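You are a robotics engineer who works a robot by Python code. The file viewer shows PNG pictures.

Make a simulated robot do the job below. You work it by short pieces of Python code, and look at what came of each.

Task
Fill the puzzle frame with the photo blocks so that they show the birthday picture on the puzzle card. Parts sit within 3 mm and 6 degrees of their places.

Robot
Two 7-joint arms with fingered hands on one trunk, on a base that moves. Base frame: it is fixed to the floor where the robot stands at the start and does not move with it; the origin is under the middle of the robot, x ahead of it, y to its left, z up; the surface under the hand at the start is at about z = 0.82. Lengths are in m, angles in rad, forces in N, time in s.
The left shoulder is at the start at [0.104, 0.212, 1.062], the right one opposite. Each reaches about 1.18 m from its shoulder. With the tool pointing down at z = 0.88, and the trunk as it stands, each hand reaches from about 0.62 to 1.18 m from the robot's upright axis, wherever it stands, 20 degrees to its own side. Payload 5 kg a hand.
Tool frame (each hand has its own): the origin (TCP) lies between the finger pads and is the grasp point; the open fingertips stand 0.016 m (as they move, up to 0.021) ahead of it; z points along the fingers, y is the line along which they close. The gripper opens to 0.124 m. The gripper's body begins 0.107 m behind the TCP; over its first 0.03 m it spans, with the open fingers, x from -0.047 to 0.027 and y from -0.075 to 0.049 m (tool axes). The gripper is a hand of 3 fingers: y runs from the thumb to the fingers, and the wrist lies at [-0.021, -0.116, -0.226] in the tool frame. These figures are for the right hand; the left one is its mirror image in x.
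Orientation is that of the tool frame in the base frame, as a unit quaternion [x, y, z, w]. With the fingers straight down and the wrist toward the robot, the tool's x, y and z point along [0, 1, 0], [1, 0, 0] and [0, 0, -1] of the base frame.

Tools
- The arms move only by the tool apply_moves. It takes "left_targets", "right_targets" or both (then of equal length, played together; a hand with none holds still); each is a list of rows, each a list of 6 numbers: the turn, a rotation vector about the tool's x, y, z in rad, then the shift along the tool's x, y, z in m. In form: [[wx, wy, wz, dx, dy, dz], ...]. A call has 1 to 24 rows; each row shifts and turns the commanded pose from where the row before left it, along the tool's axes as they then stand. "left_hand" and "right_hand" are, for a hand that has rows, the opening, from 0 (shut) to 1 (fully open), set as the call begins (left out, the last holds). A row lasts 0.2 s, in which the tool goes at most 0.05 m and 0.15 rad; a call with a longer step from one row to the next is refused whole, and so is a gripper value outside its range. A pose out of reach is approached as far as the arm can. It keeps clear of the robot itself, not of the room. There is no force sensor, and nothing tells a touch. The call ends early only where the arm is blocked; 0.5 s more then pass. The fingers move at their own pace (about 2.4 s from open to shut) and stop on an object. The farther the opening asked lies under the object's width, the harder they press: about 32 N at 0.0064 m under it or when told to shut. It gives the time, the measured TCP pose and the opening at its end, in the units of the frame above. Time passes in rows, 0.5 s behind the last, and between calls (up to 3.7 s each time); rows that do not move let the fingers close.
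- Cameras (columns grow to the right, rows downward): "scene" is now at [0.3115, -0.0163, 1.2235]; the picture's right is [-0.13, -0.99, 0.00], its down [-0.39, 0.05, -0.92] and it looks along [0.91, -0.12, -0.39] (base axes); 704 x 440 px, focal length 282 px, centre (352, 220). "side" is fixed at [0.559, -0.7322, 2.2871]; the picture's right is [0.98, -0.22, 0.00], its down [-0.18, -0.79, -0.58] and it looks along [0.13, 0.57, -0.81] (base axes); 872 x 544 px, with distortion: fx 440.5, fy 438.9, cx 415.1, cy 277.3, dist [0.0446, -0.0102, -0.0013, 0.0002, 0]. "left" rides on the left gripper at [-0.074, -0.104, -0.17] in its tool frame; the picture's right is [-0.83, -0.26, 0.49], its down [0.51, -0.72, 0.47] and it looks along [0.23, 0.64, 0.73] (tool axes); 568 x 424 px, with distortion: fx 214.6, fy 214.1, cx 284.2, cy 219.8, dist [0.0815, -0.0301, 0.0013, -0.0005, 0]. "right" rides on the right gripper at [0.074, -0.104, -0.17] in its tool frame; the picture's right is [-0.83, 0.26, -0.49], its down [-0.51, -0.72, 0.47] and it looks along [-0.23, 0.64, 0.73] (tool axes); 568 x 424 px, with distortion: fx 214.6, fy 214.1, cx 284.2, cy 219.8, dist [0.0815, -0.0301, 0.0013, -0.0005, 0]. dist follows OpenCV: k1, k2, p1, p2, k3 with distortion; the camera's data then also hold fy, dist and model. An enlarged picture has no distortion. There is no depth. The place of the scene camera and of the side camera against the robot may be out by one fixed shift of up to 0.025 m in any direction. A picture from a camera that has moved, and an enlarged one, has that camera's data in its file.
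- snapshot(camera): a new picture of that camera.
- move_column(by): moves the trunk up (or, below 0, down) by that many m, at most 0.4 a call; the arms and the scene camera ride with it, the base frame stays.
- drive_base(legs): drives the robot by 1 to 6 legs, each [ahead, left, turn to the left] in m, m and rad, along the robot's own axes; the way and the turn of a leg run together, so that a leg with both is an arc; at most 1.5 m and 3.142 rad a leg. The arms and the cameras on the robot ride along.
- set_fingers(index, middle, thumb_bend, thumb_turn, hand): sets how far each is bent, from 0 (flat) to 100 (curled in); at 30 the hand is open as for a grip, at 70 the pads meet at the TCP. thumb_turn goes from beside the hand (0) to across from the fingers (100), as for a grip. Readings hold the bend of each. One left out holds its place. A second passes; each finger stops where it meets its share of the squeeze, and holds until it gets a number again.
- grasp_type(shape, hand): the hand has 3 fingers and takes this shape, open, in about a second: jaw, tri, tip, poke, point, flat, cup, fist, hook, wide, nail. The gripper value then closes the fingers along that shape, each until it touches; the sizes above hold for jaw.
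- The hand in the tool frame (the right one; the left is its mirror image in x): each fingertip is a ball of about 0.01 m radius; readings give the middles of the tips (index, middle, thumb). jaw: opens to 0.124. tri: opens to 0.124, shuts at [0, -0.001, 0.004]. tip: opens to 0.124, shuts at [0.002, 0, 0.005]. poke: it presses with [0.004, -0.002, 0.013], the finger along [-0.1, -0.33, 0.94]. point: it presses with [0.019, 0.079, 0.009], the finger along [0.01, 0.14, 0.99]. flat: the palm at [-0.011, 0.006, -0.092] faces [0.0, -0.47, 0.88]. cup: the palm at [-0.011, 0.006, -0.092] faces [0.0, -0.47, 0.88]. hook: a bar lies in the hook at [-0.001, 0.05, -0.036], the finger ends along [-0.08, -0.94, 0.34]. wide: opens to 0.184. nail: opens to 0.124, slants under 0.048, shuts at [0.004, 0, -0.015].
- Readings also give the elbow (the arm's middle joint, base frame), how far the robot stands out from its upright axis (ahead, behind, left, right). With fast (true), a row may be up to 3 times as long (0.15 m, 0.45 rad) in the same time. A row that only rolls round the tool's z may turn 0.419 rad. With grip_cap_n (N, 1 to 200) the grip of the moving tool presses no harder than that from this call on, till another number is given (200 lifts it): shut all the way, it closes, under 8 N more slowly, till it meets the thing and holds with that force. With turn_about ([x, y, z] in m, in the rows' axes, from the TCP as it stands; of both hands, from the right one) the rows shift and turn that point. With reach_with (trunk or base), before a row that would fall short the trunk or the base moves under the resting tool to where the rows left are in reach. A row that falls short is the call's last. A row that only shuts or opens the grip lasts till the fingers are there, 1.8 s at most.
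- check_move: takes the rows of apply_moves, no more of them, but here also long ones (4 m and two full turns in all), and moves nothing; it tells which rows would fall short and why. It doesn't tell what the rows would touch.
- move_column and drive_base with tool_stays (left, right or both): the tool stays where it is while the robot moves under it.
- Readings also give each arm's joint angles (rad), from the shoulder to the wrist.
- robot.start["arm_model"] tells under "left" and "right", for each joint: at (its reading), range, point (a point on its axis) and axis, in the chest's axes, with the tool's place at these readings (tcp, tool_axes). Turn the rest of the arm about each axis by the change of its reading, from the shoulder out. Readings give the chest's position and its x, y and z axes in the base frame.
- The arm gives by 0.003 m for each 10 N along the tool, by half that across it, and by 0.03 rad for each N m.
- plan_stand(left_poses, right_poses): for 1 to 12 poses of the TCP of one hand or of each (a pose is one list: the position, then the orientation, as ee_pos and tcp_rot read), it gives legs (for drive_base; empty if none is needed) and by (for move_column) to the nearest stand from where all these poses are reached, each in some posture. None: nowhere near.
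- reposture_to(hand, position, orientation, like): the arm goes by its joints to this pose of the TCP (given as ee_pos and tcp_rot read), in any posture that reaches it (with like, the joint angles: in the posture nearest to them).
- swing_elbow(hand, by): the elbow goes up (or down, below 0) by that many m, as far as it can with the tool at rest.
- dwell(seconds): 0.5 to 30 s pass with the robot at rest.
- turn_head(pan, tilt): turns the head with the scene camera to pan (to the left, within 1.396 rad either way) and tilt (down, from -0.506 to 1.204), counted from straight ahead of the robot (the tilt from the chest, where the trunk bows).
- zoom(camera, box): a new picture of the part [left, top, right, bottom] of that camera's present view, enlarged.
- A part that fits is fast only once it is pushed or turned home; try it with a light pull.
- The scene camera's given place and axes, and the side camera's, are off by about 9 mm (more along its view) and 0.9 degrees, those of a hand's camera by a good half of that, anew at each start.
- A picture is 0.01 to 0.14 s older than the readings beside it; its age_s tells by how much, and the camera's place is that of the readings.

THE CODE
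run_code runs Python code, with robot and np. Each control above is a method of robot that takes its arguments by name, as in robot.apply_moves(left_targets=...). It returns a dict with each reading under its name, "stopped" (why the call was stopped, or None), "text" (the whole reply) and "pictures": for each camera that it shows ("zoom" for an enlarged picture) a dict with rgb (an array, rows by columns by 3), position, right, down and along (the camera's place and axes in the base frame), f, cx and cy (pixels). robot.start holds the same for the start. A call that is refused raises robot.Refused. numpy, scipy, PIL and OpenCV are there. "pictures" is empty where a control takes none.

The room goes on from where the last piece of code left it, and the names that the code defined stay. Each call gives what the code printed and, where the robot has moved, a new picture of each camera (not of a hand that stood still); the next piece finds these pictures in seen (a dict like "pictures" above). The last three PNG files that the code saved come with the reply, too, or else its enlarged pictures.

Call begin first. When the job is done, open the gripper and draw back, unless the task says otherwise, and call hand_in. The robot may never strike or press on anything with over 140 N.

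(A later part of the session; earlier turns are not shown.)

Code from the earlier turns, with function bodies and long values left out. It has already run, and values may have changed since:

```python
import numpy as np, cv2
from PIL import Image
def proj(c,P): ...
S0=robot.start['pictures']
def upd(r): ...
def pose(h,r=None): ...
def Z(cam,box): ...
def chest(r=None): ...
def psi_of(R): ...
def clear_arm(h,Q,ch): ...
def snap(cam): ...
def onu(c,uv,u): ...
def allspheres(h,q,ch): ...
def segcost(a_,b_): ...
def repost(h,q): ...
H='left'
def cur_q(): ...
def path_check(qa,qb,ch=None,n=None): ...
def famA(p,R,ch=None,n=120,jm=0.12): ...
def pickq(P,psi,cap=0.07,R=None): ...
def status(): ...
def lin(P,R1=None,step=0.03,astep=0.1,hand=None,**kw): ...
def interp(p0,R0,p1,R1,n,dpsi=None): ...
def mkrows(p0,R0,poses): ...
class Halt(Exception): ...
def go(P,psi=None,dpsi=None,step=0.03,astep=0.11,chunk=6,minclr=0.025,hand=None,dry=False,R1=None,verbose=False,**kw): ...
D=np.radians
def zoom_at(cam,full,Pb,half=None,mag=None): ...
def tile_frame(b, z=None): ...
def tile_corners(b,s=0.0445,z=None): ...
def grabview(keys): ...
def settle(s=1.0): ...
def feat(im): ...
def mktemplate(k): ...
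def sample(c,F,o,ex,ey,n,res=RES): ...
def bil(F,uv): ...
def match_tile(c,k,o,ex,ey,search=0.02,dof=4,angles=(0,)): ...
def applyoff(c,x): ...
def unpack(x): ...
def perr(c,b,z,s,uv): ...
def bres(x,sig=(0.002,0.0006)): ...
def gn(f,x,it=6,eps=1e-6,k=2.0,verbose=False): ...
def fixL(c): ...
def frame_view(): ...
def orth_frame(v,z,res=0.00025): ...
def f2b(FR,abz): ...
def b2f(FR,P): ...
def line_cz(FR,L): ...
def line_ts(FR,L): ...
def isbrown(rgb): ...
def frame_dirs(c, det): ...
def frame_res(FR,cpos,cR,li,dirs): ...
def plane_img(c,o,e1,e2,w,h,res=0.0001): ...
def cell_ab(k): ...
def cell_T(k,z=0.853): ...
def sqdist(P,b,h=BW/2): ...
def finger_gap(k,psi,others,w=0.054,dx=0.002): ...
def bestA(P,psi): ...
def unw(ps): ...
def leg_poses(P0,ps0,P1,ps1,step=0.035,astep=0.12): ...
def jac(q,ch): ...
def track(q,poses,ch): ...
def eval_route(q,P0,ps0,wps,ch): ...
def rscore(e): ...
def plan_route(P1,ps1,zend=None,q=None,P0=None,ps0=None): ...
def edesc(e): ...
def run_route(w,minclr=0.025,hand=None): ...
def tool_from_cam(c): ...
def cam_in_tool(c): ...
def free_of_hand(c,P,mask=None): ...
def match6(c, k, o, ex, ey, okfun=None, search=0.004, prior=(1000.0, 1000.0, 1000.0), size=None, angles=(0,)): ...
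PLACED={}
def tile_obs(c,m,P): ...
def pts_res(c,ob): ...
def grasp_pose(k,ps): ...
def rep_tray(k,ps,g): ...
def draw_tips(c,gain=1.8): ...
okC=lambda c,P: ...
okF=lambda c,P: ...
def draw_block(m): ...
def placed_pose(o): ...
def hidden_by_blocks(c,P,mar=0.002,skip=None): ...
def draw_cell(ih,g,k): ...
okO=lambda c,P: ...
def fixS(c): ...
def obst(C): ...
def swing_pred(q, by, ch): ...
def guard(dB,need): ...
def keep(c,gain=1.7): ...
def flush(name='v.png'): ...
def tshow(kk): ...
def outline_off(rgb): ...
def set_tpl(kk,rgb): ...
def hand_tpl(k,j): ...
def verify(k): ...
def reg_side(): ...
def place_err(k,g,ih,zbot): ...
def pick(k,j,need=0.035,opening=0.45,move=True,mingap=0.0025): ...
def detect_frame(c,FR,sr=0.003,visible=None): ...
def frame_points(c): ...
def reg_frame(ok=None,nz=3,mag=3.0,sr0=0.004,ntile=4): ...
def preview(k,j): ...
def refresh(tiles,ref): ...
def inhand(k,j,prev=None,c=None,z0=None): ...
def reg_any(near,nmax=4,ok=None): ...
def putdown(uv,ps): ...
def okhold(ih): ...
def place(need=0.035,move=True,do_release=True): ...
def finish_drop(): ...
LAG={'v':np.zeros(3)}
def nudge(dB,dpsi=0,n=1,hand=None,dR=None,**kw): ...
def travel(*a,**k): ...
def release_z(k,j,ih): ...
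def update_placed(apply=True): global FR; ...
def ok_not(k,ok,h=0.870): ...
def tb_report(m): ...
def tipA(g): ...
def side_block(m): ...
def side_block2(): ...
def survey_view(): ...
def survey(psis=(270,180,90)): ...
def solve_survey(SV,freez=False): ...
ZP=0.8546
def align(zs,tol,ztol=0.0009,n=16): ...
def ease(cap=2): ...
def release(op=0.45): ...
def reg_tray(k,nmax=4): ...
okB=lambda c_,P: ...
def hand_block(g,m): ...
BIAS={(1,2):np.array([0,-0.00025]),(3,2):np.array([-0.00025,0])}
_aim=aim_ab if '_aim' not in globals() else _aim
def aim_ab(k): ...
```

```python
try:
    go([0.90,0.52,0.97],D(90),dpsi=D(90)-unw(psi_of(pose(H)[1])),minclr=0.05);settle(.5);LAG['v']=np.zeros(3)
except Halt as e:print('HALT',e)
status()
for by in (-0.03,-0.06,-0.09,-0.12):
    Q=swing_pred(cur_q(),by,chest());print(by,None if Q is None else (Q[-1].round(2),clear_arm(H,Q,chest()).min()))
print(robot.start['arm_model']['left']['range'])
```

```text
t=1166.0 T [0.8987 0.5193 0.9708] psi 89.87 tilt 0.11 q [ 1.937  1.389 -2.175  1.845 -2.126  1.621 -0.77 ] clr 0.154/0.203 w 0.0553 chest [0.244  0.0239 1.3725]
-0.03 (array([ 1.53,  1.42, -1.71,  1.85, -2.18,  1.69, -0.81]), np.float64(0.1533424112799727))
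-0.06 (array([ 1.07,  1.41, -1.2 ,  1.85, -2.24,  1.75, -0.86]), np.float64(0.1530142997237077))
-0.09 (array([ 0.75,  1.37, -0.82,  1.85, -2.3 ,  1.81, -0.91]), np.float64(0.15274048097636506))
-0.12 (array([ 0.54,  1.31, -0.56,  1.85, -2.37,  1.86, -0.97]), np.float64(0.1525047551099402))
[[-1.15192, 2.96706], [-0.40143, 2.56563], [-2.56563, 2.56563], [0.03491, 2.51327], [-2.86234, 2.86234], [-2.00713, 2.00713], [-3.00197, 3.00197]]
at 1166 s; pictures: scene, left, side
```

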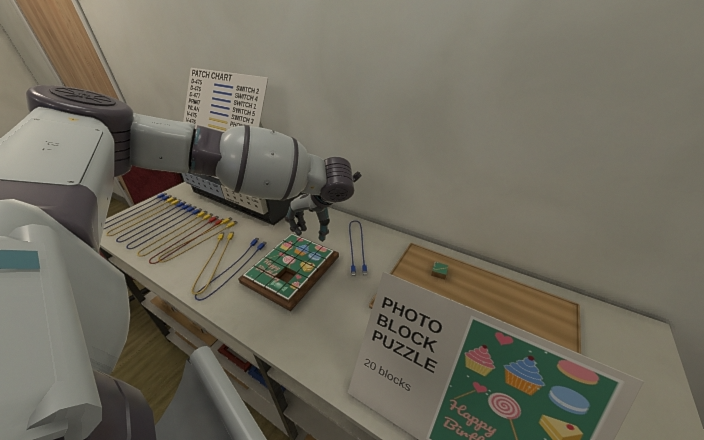

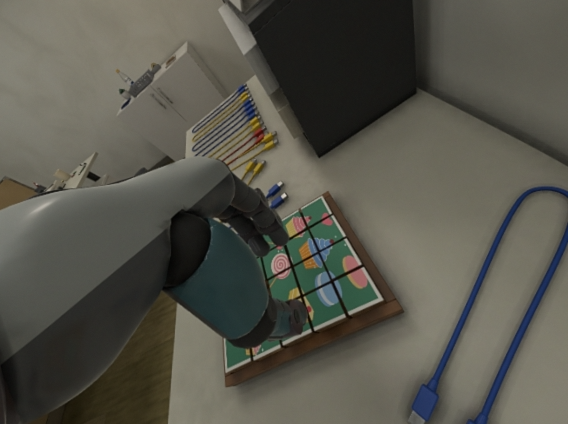

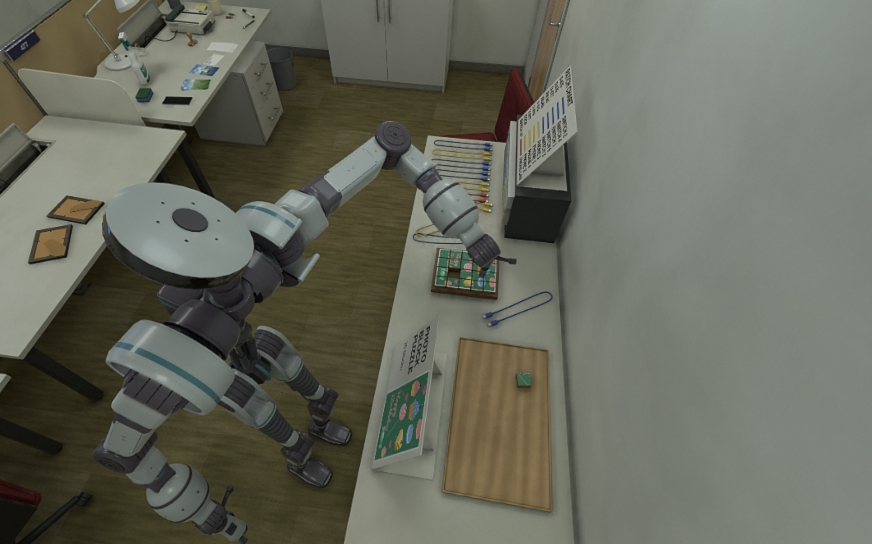

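```python
try:
    upd(robot.swing_elbow(hand=H,by=-0.03));status();preview((3,2),1)
    pick((3,2),1,need=0.035);place(need=0.035,do_release=False)
except Halt as e:print('HALT',e)
finally: flush()
status()
```

```text
t=1167.6 T [0.8987 0.5193 0.9708] psi 89.87 tilt 0.11 q [ 1.567  1.408 -1.77   1.838 -2.175  1.676 -0.806] clr 0.153/0.203 w 0.0553 chest [0.2437 0.0242 1.3741]
PREVIEW (3, 2) 7>90 []
route swing 0.03 arm 0.070 hand 0.070 jm 0.34 dq 0.09 q6 0.83 q4 1.56 n 17 qend [ 1.71  0.78 -2.21  1.56 -2.42  0.83 -1.42] [((1.07, 0.15, 0.95), 7), ((1.07, 0.15, 0.9), 7)]
   place arm 0.073 hand 0.070 jm 0.17 dq 0.09 q6 0.86 q4 1.65 n 25 qend [ 1.87  1.48 -2.39  1.92 -2.27  1.43 -0.61]
PICK (3, 2) psi 7 gaps []
route swing 0.03 arm 0.070 hand 0.070 jm 0.34 dq 0.09 q6 0.83 q4 1.56 n 17 qend [ 1.71  0.78 -2.21  1.56 -2.42  0.83 -1.42] [((1.07, 0.15, 0.95), 7), ((1.07, 0.15, 0.9), 7)]
  after swing arm 0.067 hand 0.070 jm 0.33 dq 0.10 q6 0.85 q4 1.57 n 23 qend [ 1.69  0.8  -2.16  1.57 -2.43  0.85 -1.44]
32:0.99 rms 0.04 true-read [-0.5  0.1  1.4] to go [ -0.3   2.  -43.9] rot [0.14 0.42 0.22] tgt [ 0.0031 -0.0098]
32:0.99 rms 0.06 true-read [-0.2 -1.1  1.9] to go [  1.4  -0.8 -21.4] rot [ 0.29 -0.18 -0.06] tgt [ 0.0035 -0.0084]
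32:0.99 rms 0.04 true-read [-0.1 -1.2  3.4] to go [-0.8 -0.2  1. ] rot [ 0.26 -0.31 -0.09] tgt [-0.0009 -0.0062]
32:0.99 rms 0.05 true-read [-0.9 -0.2  1.2] to go [ 0.4 -0.6  0.2] rot [ 0.28 -0.24 -0.06] tgt [-0.0063 -0.0085]
t=1182.0 T [1.0706 0.1488 0.851 ] psi 7.04 tilt 0.36 q [ 1.703  0.801 -2.173  1.566 -2.421  0.841 -1.445] clr 0.070/0.070 w 0.0553 chest [0.245  0.0239 1.373 ]
inhand 0.981 o [-0.48 -1.56  0.23] rot [0.1 0.3 0.9] dz size 0.0 tips 0.7 w 38.7
inhand 0.985 o [-0.47 -1.73  0.25] rot [0.1 0.6 0.9] dz size -0.4 tips 1.0 w 38.6
PLACE (3, 2) psi 90
route swing 0 arm 0.073 hand 0.071 jm 0.21 dq 0.09 q6 0.88 q4 1.67 n 25 qend [ 1.86  1.49 -2.36  1.93 -2.28  1.44 -0.62] [((1.07, 0.15, 0.95), 7), ((0.97, 0.33, 0.95), 7), ((0.8, 0.56, 0.95), 90), ((0.8, 0.56, 0.9), 90)]
inhand 0.968 o [-0.47 -1.18  0.12] rot [-0.   0.4  0.1] dz size 0.4 tips -0.1 w 40.2
   release at 0.8518 next to a neighbour
   off a 0.28 b -0.20 z 0.8724 rot [ 0.1 -0.  -0. ] | edges 37/0 med 0.03 n0:0.00 tiles 22:0.97 21:0.98 23:0.97 12:0.98 [0.05, 0.07, 0.02, 0.07] sd [0.1  0.15 0.17]
   off a -0.66 b -0.47 z 0.8577 rot [ 0.1 -0.1 -0. ] | edges 34/0 med 0.01 n0:0.00 tiles 22:0.97 21:0.98 23:0.97 12:0.98 [0.08, 0.11, 0.01, 0.06] sd [0.08 0.14 0.17]
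inhand 0.969 o [-0.31 -1.42  0.29] rot [-0.4  0.3  0.5] dz size 0.3 tips 0.7 w 39.5
   off a -0.58 b -0.55 z 0.8517 rot [-0.3 -0.   0.4] | edges 30/0 med 0.02 n0:0.00 tiles 22:0.97 21:0.98 23:0.97 12:0.98 [0.05, 0.07, 0.03, 0.07] sd [0.08 0.15 0.29]
   off a 1.03 b -0.60 z 0.8518 rot [-0.3 -0.1  0.3] | edges 24/0 med 0.01 n0:0.00 tiles 22:0.97 21:0.98 23:0.97 12:0.98 [0.05, 0.03, 0.06, 0.06] sd [0.09 0.15 0.29]
inhand 0.968 o [-0.31 -1.4   0.31] rot [-0.5  0.4  0.5] dz size 0.5 tips 0.7 w 39.5
   off a 0.47 b 0.38 z 0.8524 rot [-0.4 -0.1  0.4] | edges 24/0 med 0.02 n0:0.00 tiles 22:0.97 21:0.98 23:0.97 12:0.98 [0.04, 0.02, 0.03, 0.08] sd [0.09 0.15 0.29]
inhand 0.968 o [-0.31 -1.4   0.31] rot [-0.5  0.4  0.5] dz size 0.5 tips 0.7 w 39.5
t=1200.2 T [0.7972 0.5601 0.8752] psi 89.87 tilt 0.26 q [ 1.611  1.531 -2.056  1.955 -2.293  1.491 -0.66 ] clr 0.147/0.211 w 0.0395 chest [0.2458 0.023  1.3717]
t=1200.2 T [0.7972 0.5601 0.8752] psi 89.87 tilt 0.26 q [ 1.611  1.531 -2.056  1.955 -2.293  1.491 -0.66 ] clr 0.147/0.211 w 0.0395 chest [0.2458 0.023  1.3717]
at 1200 s; pictures: scene, left, side, v.png
```

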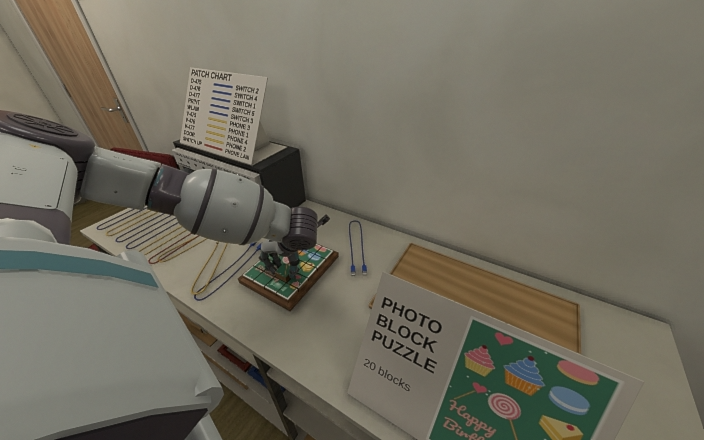

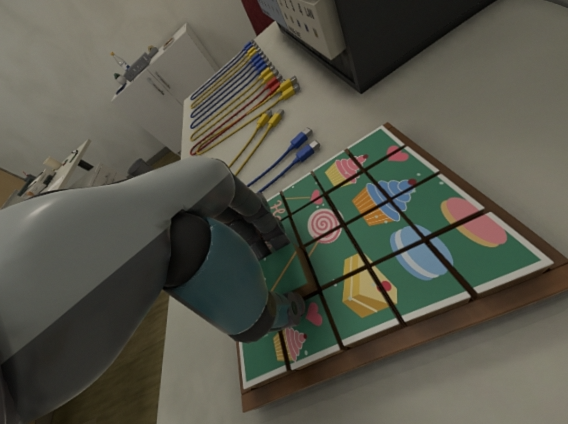

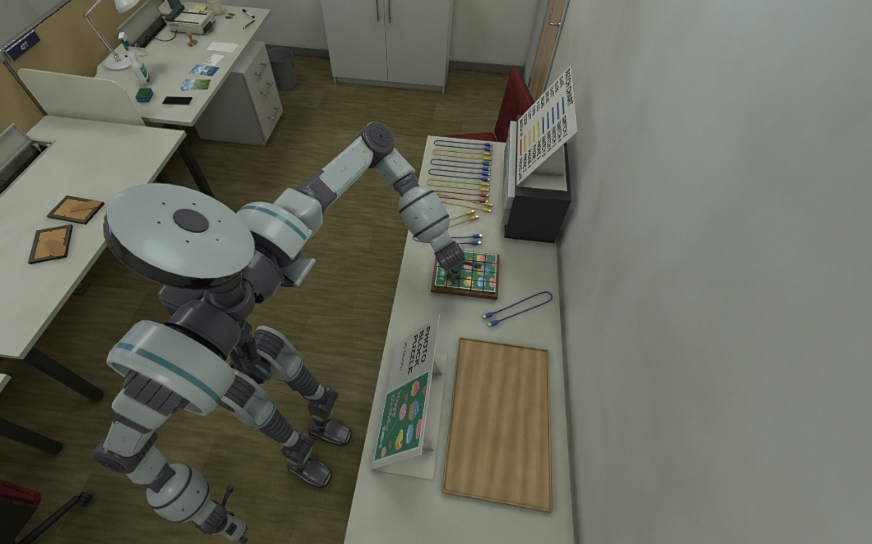

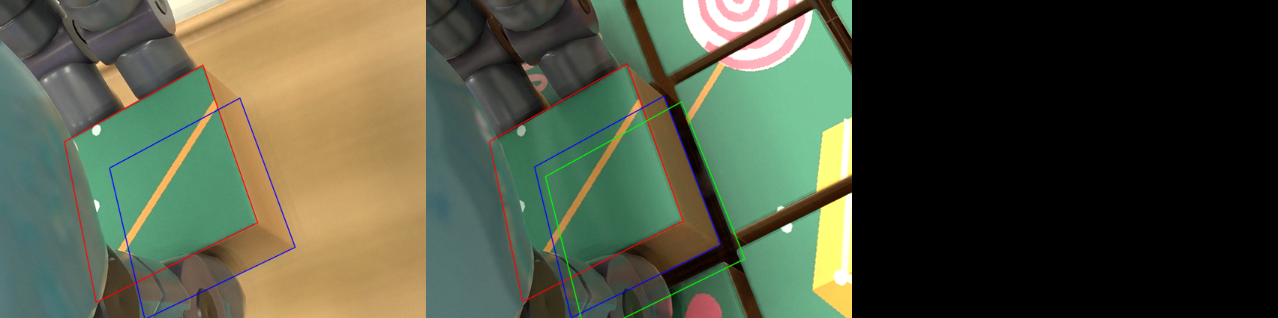

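```python
try:
    ease(4);g=align(0.8516,0.00035,n=24)
    release(0.42)
except Halt as e:print('HALT',e)
finally: flush()
status()
```

```text
eased: w 0.0393 [[-0.0093, 0.0283, 0.0047], [0.0141, 0.0289, 0.0056], [-0.0003, -0.0319, 0.0026]]
inhand 0.967 o [-0.39 -1.42  0.37] rot [0.3 0.6 1.1] dz size 0.6 tips 0.9 w 39.3
   off a 0.44 b 0.05 z 0.8524 rot [ 0.4 -0.3  0.9] | edges 24/0 med 0.02 n0:0.00 tiles 22:0.97 21:0.98 23:0.97 12:0.98 [0.04, 0.03, 0.03, 0.08] sd [0.09 0.15 0.29]
   off a -0.23 b -0.45 z 0.8519 rot [0.2 0.1 0.4] | edges 29/0 med 0.01 n0:0.00 tiles 22:0.97 21:0.98 23:0.97 12:0.98 [0.03, 0.08, 0.06, 0.06] sd [0.08 0.15 0.29]
   off a -0.26 b -0.43 z 0.8520 rot [0.2 0.1 0.4] | edges 29/0 med 0.01 n0:0.00 tiles 22:0.97 21:0.98 23:0.97 12:0.98 [0.03, 0.08, 0.05, 0.06] sd [0.08 0.15 0.29]
   off a -0.26 b -0.41 z 0.8519 rot [0.2 0.1 0.4] | edges 29/0 med 0.01 n0:0.00 tiles 22:0.97 21:0.98 23:0.97 12:0.98 [0.02, 0.07, 0.05, 0.05] sd [0.08 0.15 0.29]
   off a -0.26 b -0.39 z 0.8507 rot [0.1 0.1 0.4] | edges 31/0 med 0.02 n0:0.00 tiles 22:0.97 21:0.98 23:0.97 12:0.98 [0.04, 0.07, 0.06, 0.06] sd [0.08 0.14 0.29]
   off a 0.63 b 0.24 z 0.8516 rot [0.2 0.1 0.5] | edges 32/0 med 0.02 n0:0.00 tiles 22:0.97 21:0.98 23:0.97 12:0.98 [0.05, 0.1, 0.08, 0.06] sd [0.08 0.14 0.29]
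   off a 0.59 b 0.20 z 0.8516 rot [0.2 0.1 0.5] | edges 32/0 med 0.02 n0:0.00 tiles 22:0.97 21:0.98 23:0.97 12:0.98 [0.06, 0.09, 0.08, 0.07] sd [0.08 0.14 0.29]
   off a 0.27 b -1.18 z 0.8513 rot [0.1 0.1 0.4] | edges 34/0 med 0.01 n0:0.00 tiles 22:0.97 21:0.98 23:0.97 12:0.98 [0.04, 0.06, 0.03, 0.08] sd [0.08 0.14 0.29]
   off a 0.66 b 0.08 z 0.8515 rot [0.1 0.  0.4] | edges 31/0 med 0.01 n0:0.00 tiles 22:0.97 21:0.98 23:0.97 12:0.98 [0.07, 0.03, 0.06, 0.06] sd [0.08 0.14 0.29]
   off a 0.66 b 0.10 z 0.8515 rot [0.1 0.  0.4] | edges 31/0 med 0.01 n0:0.00 tiles 22:0.97 21:0.98 23:0.97 12:0.98 [0.08, 0.03, 0.06, 0.06] sd [0.08 0.14 0.29]
   off a -0.70 b 0.55 z 0.8520 rot [0.1 0.1 0.4] | edges 32/0 med 0.03 n0:0.00 tiles 22:0.97 21:0.98 23:0.97 12:0.98 [0.05, 0.07, 0.03, 0.08] sd [0.08 0.14 0.29]
   off a 0.16 b -0.12 z 0.8511 rot [0.2 0.1 0.4] | edges 31/0 med 0.01 n0:0.00 tiles 22:0.97 21:0.98 23:0.97 12:0.98 [0.07, 0.05, 0.07, 0.06] sd [0.08 0.14 0.29]
inhand 0.965 o [-0.76 -1.72  0.48] rot [-0.4  0.5  0.7] dz size 0.9 tips 1.2 w 37.9
   off a 0.56 b -0.13 z 0.8510 rot [-0.5  0.1  0. ] | edges 31/0 med 0.01 n0:0.00 tiles 22:0.97 21:0.98 23:0.97 12:0.98 [0.05, 0.05, 0.06, 0.06] sd [0.08 0.14 0.29]
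   off a 0.23 b -0.27 z 0.8516 rot [-0.3 -0.3  0. ] | edges 24/0 med 0.01 n0:0.00 tiles 22:0.97 21:0.98 23:0.97 12:0.98 [0.05, 0.04, 0.06, 0.06] sd [0.09 0.15 0.29]
inhand 0.965 o [-0.76 -1.72  0.48] rot [-0.4  0.5  0.7] dz size 0.9 tips 1.2 w 37.9
   edges 40/17 med 0.02 n0:0.00 tiles 31:0.97 22:0.96 33:0.98 21:0.98 [0.04, 0.11, 0.05, 0.06] sd [0.2  0.21 0.19]
   placed (3, 2) score 0.959 vis 0.99 off [0.52 0.46] z 0.8526 rot [-0.5   0.35 -0.37]
t=1219.9 T [0.7981 0.561  0.9688] psi 90.45 tilt 0.36 q [ 1.667  1.637 -1.901  2.058 -2.239  1.658 -0.784] clr 0.167/0.216 w 0.0526 chest [0.2458 0.023  1.3717]
at 1220 s; pictures: scene, left, side, v.png
```

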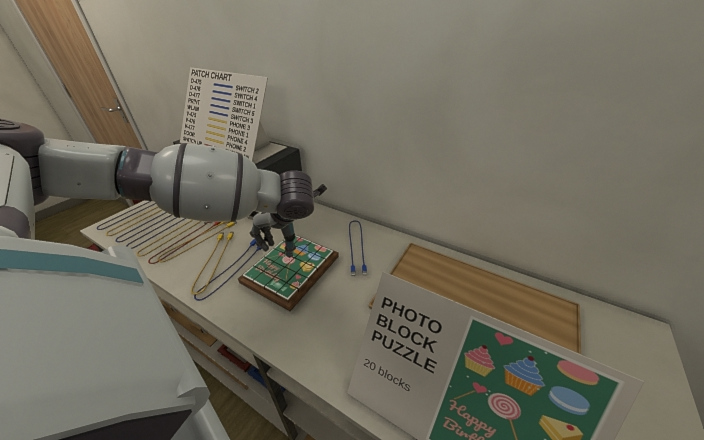

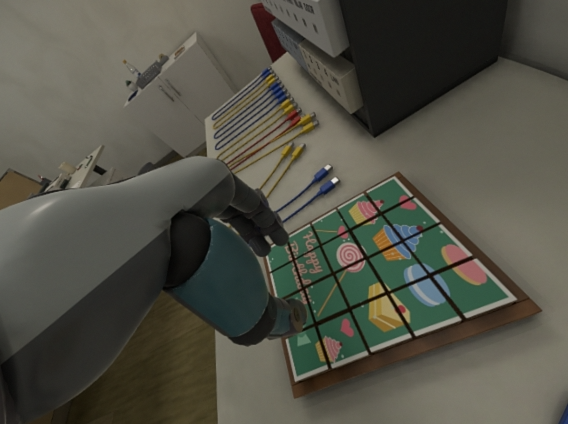

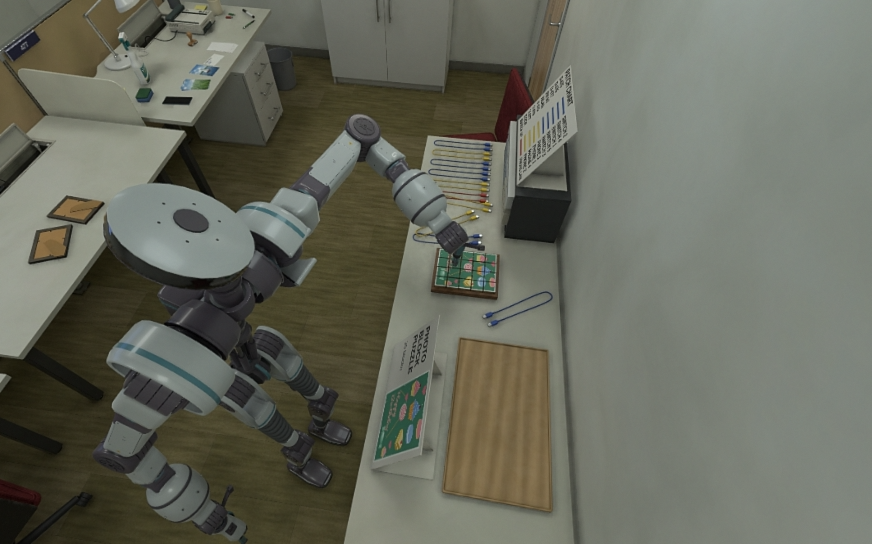

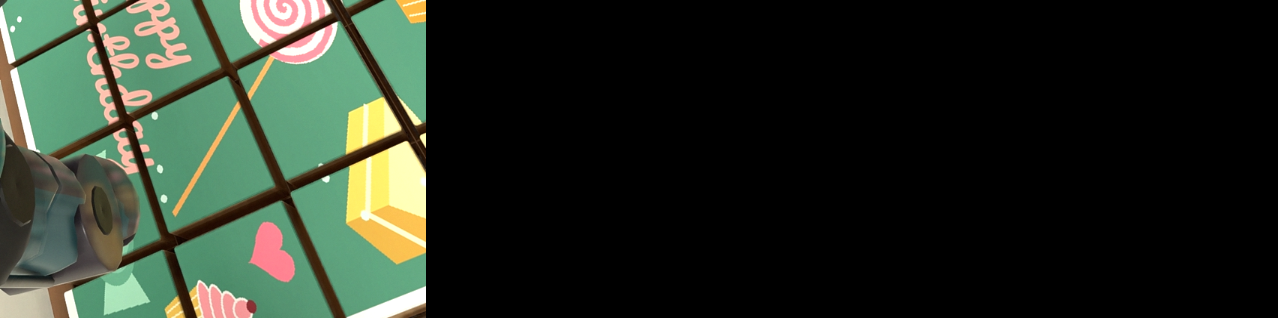

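```python
try:
    SV=survey((270,180,90));ks,tp,zp=solve_survey(SV,freez=True)
    print(len(ks),'missing',sorted(set(PLACED)-set(ks)))
except Halt as e:print('HALT',e)
finally: flush()
status()
```

```text
route swing 0 arm 0.099 hand 0.151 jm 0.15 dq 0.11 q6 1.33 q4 1.24 n 28 qend [ 1.59  1.44 -1.69  1.25 -0.83  1.33  1.45] [((0.9, 0.4, 0.95), 180), ((0.93, 0.55, 1.01), 270)]
edges 39/46 med 0.02 n0:0.00 tiles 02:0.99 12:0.99 03:0.99 [0.02, 0.11, 0.01] sd [0.29 0.27 0.19] | tiles 18 edge pts 85
route swing 0.03 arm 0.120 hand 0.146 jm 0.22 dq 0.08 q6 1.30 q4 1.27 n 14 qend [ 2.16  1.36 -2.34  1.65 -1.21  1.77  0.48] [((0.9, 0.4, 0.95), 225), ((0.82, 0.49, 1.01), 180)]
  after swing arm 0.120 hand 0.146 jm 0.22 dq 0.08 q6 1.30 q4 1.27 n 14 qend [ 2.11  1.37 -2.29  1.65 -1.22  1.79  0.48]
edges 24/45 med 0.02 n0:0.00 tiles 33:0.99 23:0.99 32:0.96 [0.02, 0.08, 0.06] sd [0.29 0.28 0.23] | tiles 16 edge pts 69
route swing 0 arm 0.141 hand 0.169 jm 0.18 dq 0.16 q6 1.75 q4 1.67 n 14 qend [ 2.03  1.83 -2.1   2.11 -2.31  1.75 -1.  ] [((0.83, 0.48, 0.95), 135), ((0.76, 0.61, 1.01), 90)]
edges 39/43 med 0.03 n0:0.00 tiles 41:0.97 31:0.97 40:0.99 [0.02, 0.01, 0.05] sd [0.29 0.27 0.2 ] | tiles 18 edge pts 82
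median resid 0.1 z [0.8552 0.8543 0.8542 0.8551 0.8543 0.8542 0.854  0.8542 0.854  0.8543 0.8541 0.8541 0.8545 0.8544 0.8541 0.8544 0.8543 0.854  0.8542 0.8545]
(0, 0) views 1 off mm [-0.45 -0.31] yaw -1.14 change [-0.15 -0.3 ] z 0.8552
(0, 1) views 2 off mm [ 0.12 -0.11] yaw 0.78 change [0.07 0.01] z 0.8543
(0, 2) views 2 off mm [-0.62  0.61] yaw 0.10 change [ 0.09 -0.03] z 0.8542
(0, 3) views 1 off mm [-0.34  0.81] yaw -0.02 change [-0.13  0.28] z 0.8551
(1, 0) views 3 off mm [-0.46  0.66] yaw -0.08 change [0.04 0.05] z 0.8543
(1, 1) views 3 off mm [ 0.52 -0.68] yaw -0.03 change [0.32 0.07] z 0.8542
(1, 2) views 3 off mm [ 0.31 -0.05] yaw -0.00 change [0.08 0.1 ] z 0.8540
(1, 3) views 3 off mm [-0.23  0.25] yaw -0.50 change [ 0.01 -0.31] z 0.8542
(2, 0) views 3 off mm [-0.02 -0.18] yaw 0.80 change [-0.1   0.11] z 0.8540
(2, 1) views 3 off mm [-0.35  0.15] yaw 0.15 change [0.05 0.02] z 0.8543
(2, 2) views 3 off mm [0.37 0.43] yaw -0.32 change [0.14 0.01] z 0.8541
(2, 3) views 3 off mm [-0.35  0.48] yaw -0.05 change [-0.04 -0.12] z 0.8541
(3, 0) views 3 off mm [ 0.29 -0.45] yaw 0.08 change [0.01 0.05] z 0.8545
(3, 1) views 3 off mm [-0.32  0.43] yaw -0.08 change [0.03 0.  ] z 0.8544
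(3, 2) views 3 off mm [0.45 0.44] yaw -0.48 change [-0.07 -0.02] z 0.8541
(3, 3) views 3 off mm [ 0.06 -0.85] yaw -0.04 change [-0.03 -0.05] z 0.8544
(4, 0) views 2 off mm [-0.02 -0.77] yaw 0.24 change [-0.06  0.02] z 0.8543
(4, 1) views 3 off mm [-0.69 -0.  ] yaw -0.22 change [-0.16  0.04] z 0.8540
(4, 2) views 3 off mm [0.5  0.02] yaw -0.10 change [-0.14  0.03] z 0.8542
(4, 3) views 2 off mm [-0.    0.45] yaw -0.19 change [0.03 0.05] z 0.8545
20 missing []
t=1241.2 T [0.7592 0.6107 1.0102] psi 89.98 tilt 0.26 q [ 1.977  1.822 -2.068  2.108 -2.3    1.735 -0.986] clr 0.230/0.232 w 0.053 chest [0.2457 0.0237 1.3702]
at 1241 s; pictures: scene, left, side, v.png
```

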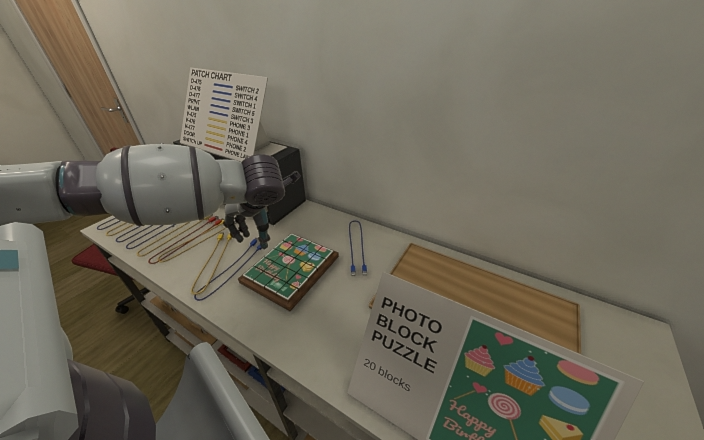

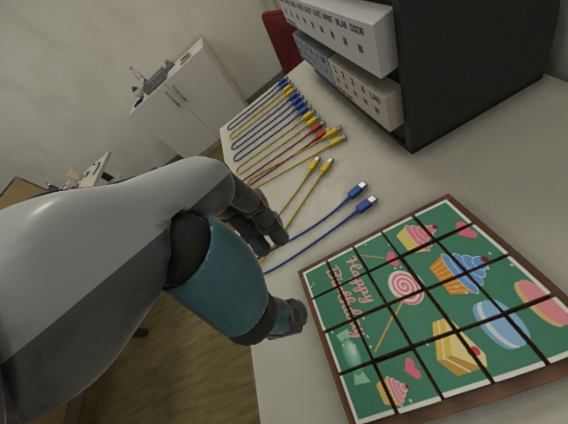

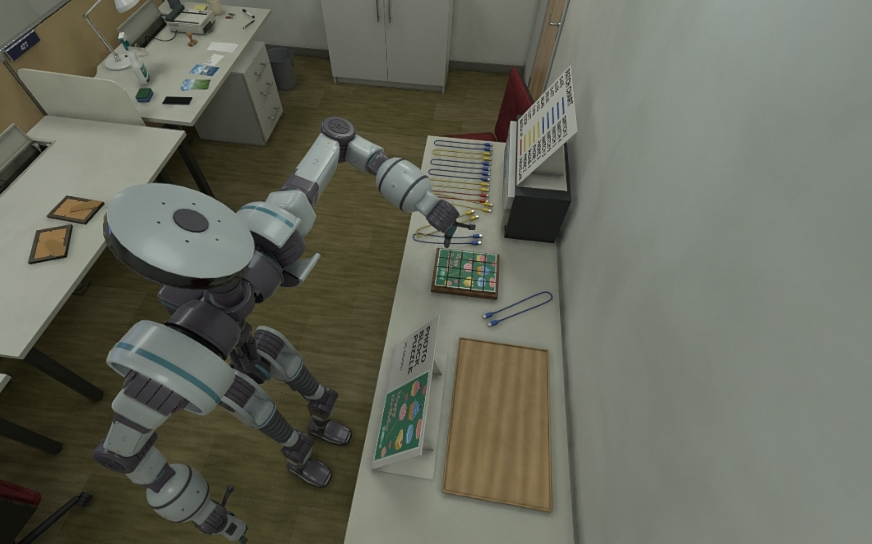

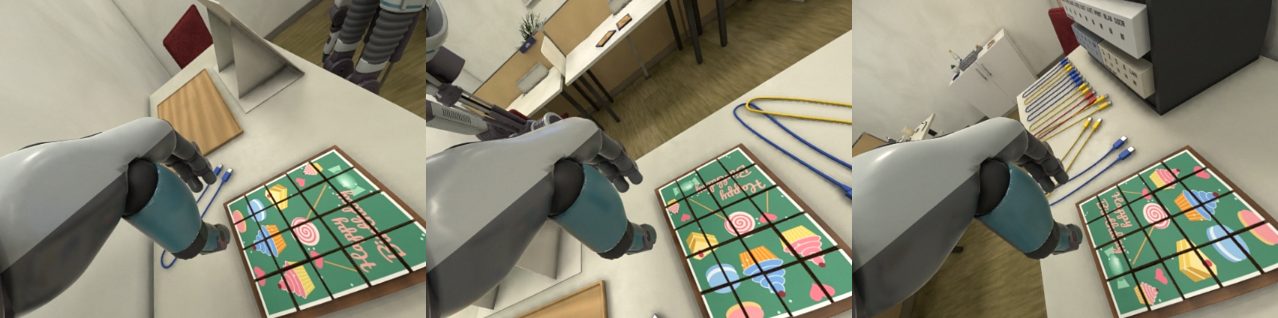

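```python
try:
    upd(robot.swing_elbow(hand=H,by=-0.05));status()
    go([0.62,0.70,1.02],D(60),dry=True)
    go([0.62,0.70,1.02],D(60),minclr=0.08,hand=1.0);settle(1.5)
except Halt as e:print('HALT',e)
status();print(type(S0),list(S0.keys()) if isinstance(S0,dict) else None)
```

```text
t=1242.8 T [0.7612 0.6113 1.0109] psi 89.98 tilt 0.11 q [ 2.286  1.894 -2.262  2.121 -2.368  1.824 -1.073] clr 0.230/0.230 w 0.053 chest [0.2508 0.0225 1.3662]
pred arm 0.250 hand 0.239 jm 0.15 dq 0.14 [ 2.05  2.42 -1.94  2.25 -2.45  1.34 -1.89]
t=1246.3 T [0.6177 0.7    1.0196] psi 59.78 tilt 0.23 q [ 1.873  2.372 -1.904  2.255 -2.438  1.241 -1.773] clr 0.309/0.312 w 0.1174 chest [0.25   0.0223 1.367 ]
<class 'dict'> ['scene', 'right', 'left', 'side']
at 1246 s; pictures: scene, left, side
```

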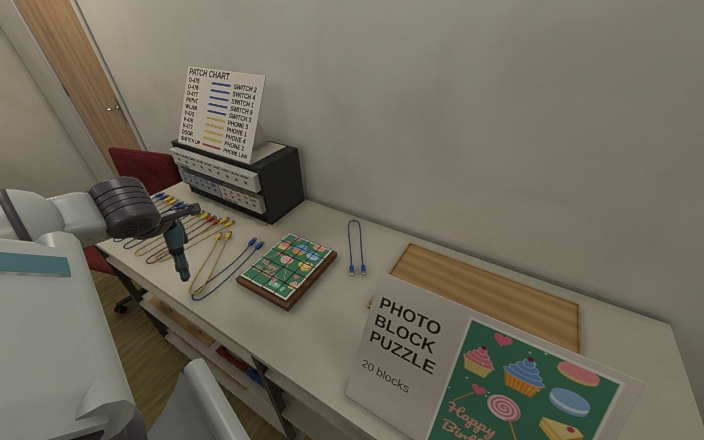

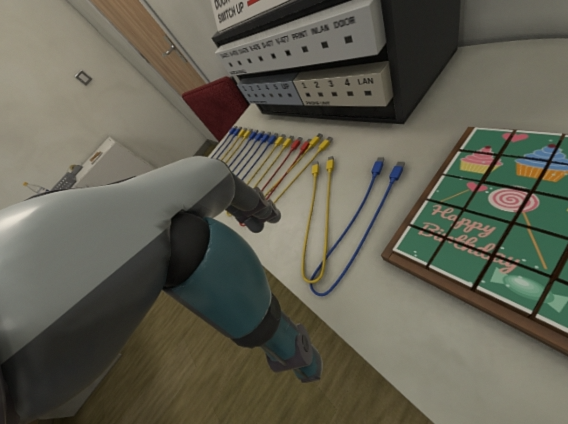

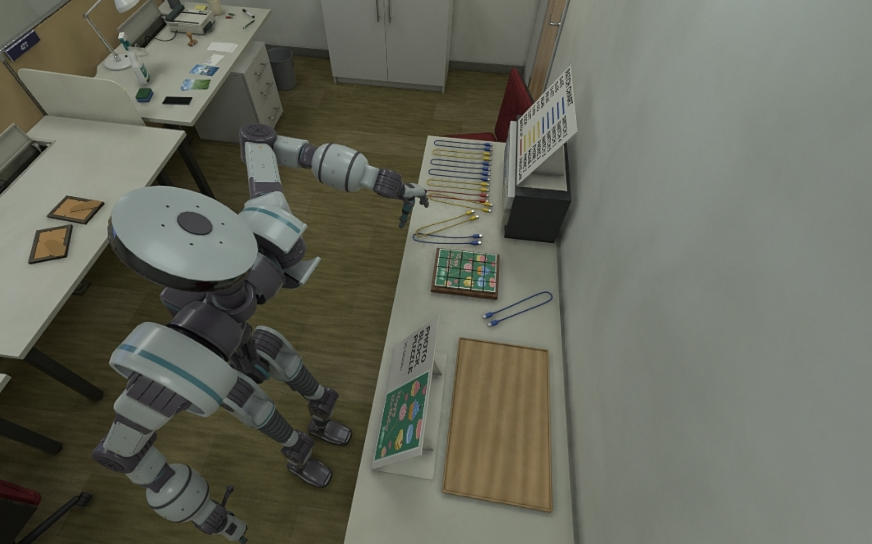

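```python
now=snap('side')
a=S0['side']['rgb'][50:530,340:620];b_=now['rgb'][50:530,340:620]
df=np.clip(np.abs(a.astype(int)-b_.astype(int))*3,0,255).astype(np.uint8)
im=np.concatenate([np.clip(a*1.4,0,255).astype(np.uint8),np.clip(b_*1.4,0,255).astype(np.uint8),df],1)
Image.fromarray(im).resize((im.shape[1]*3//2,im.shape[0]*3//2),Image.LANCZOS).save('diff.png')
cs_,FS=reg_side()
# straighten the frame seen from the side camera
n=2.6e3;us=np.arange(0.135,-0.135,-1/n);vs=np.arange(0.112,-0.112,-1/n);A,Bv=np.meshgrid(us,vs,indexing='ij')
P=f2b(FS,np.c_[A.ravel(),Bv.ravel(),np.full(A.size,ZP)]);uv=proj(cs_,P).reshape(*A.shape,2).astype(np.float32)
top=cv2.remap(cs_['rgb'],uv[...,0],uv[...,1],cv2.INTER_CUBIC)
cc=Z('side',[355,300,475,480])
ci=np.rot90(cc['rgb'],1);ci=cv2.resize(np.ascontiguousarray(ci),(int(ci.shape[1]*top.shape[0]/ci.shape[0]),top.shape[0]))
Image.fromarray(np.clip(np.concatenate([top,ci],1)*1.5,0,255).astype(np.uint8)).save('cmp.png')
```

```text
side: frame shift [ 0.01  0.06 -0.01] n 71 med 0.10
at 1252 s; pictures: diff.png, cmp.png
```

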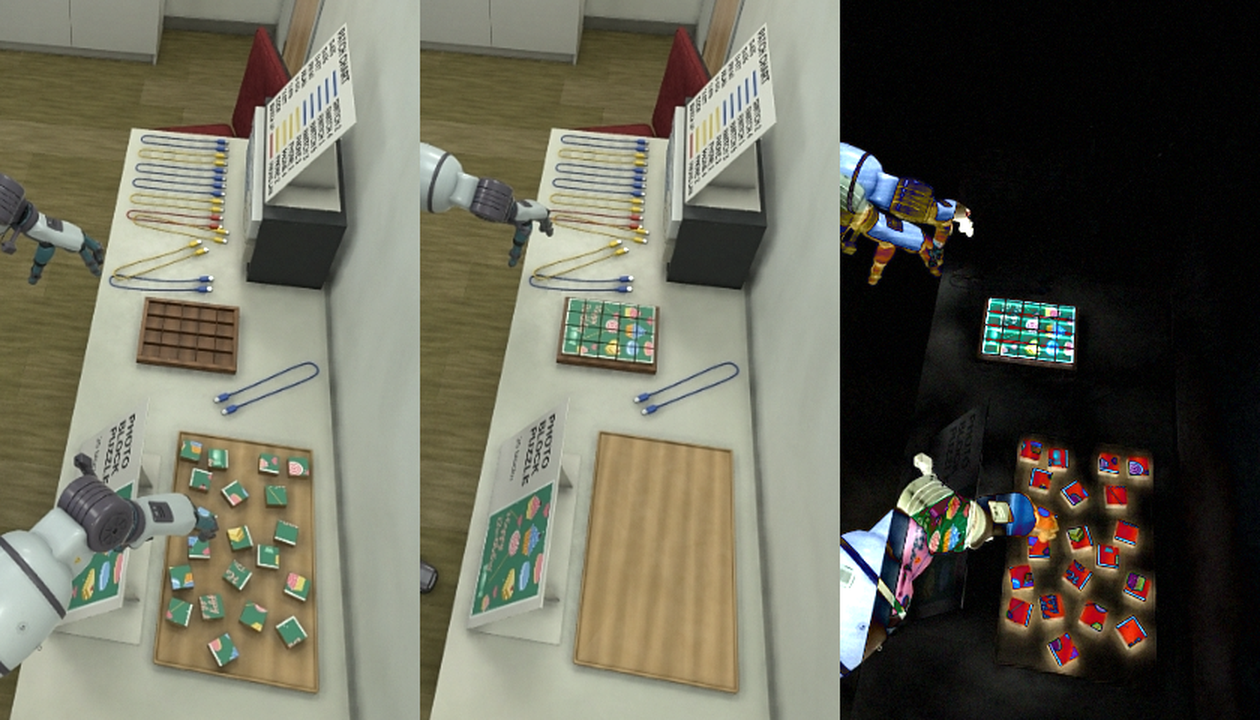

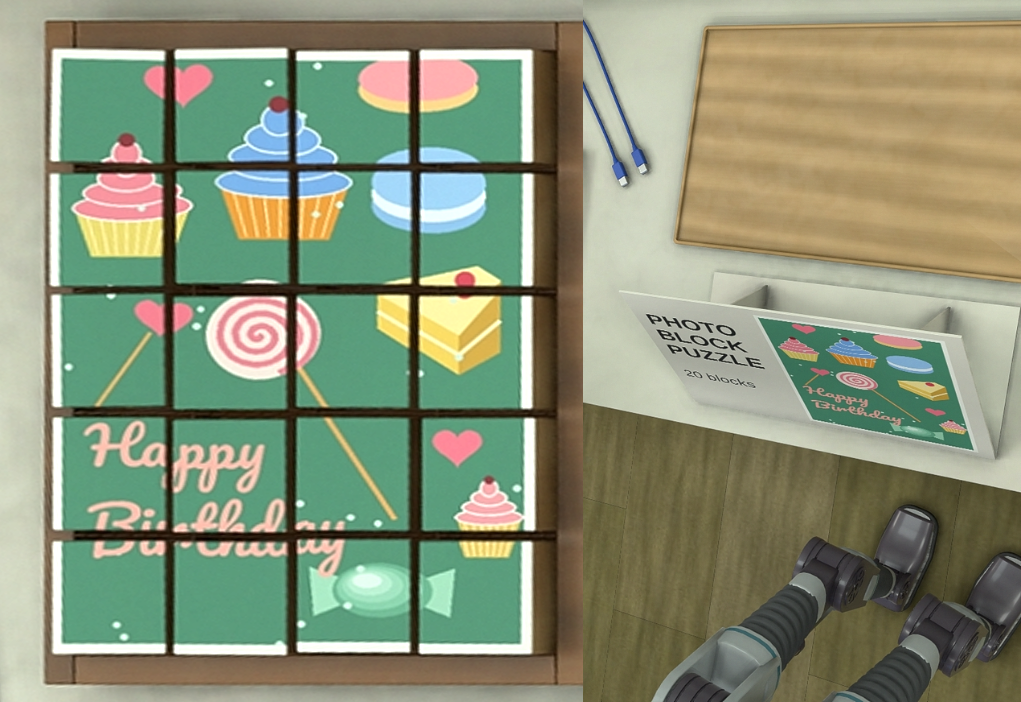

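Request:
hand_in()

```text
Handed in.
```

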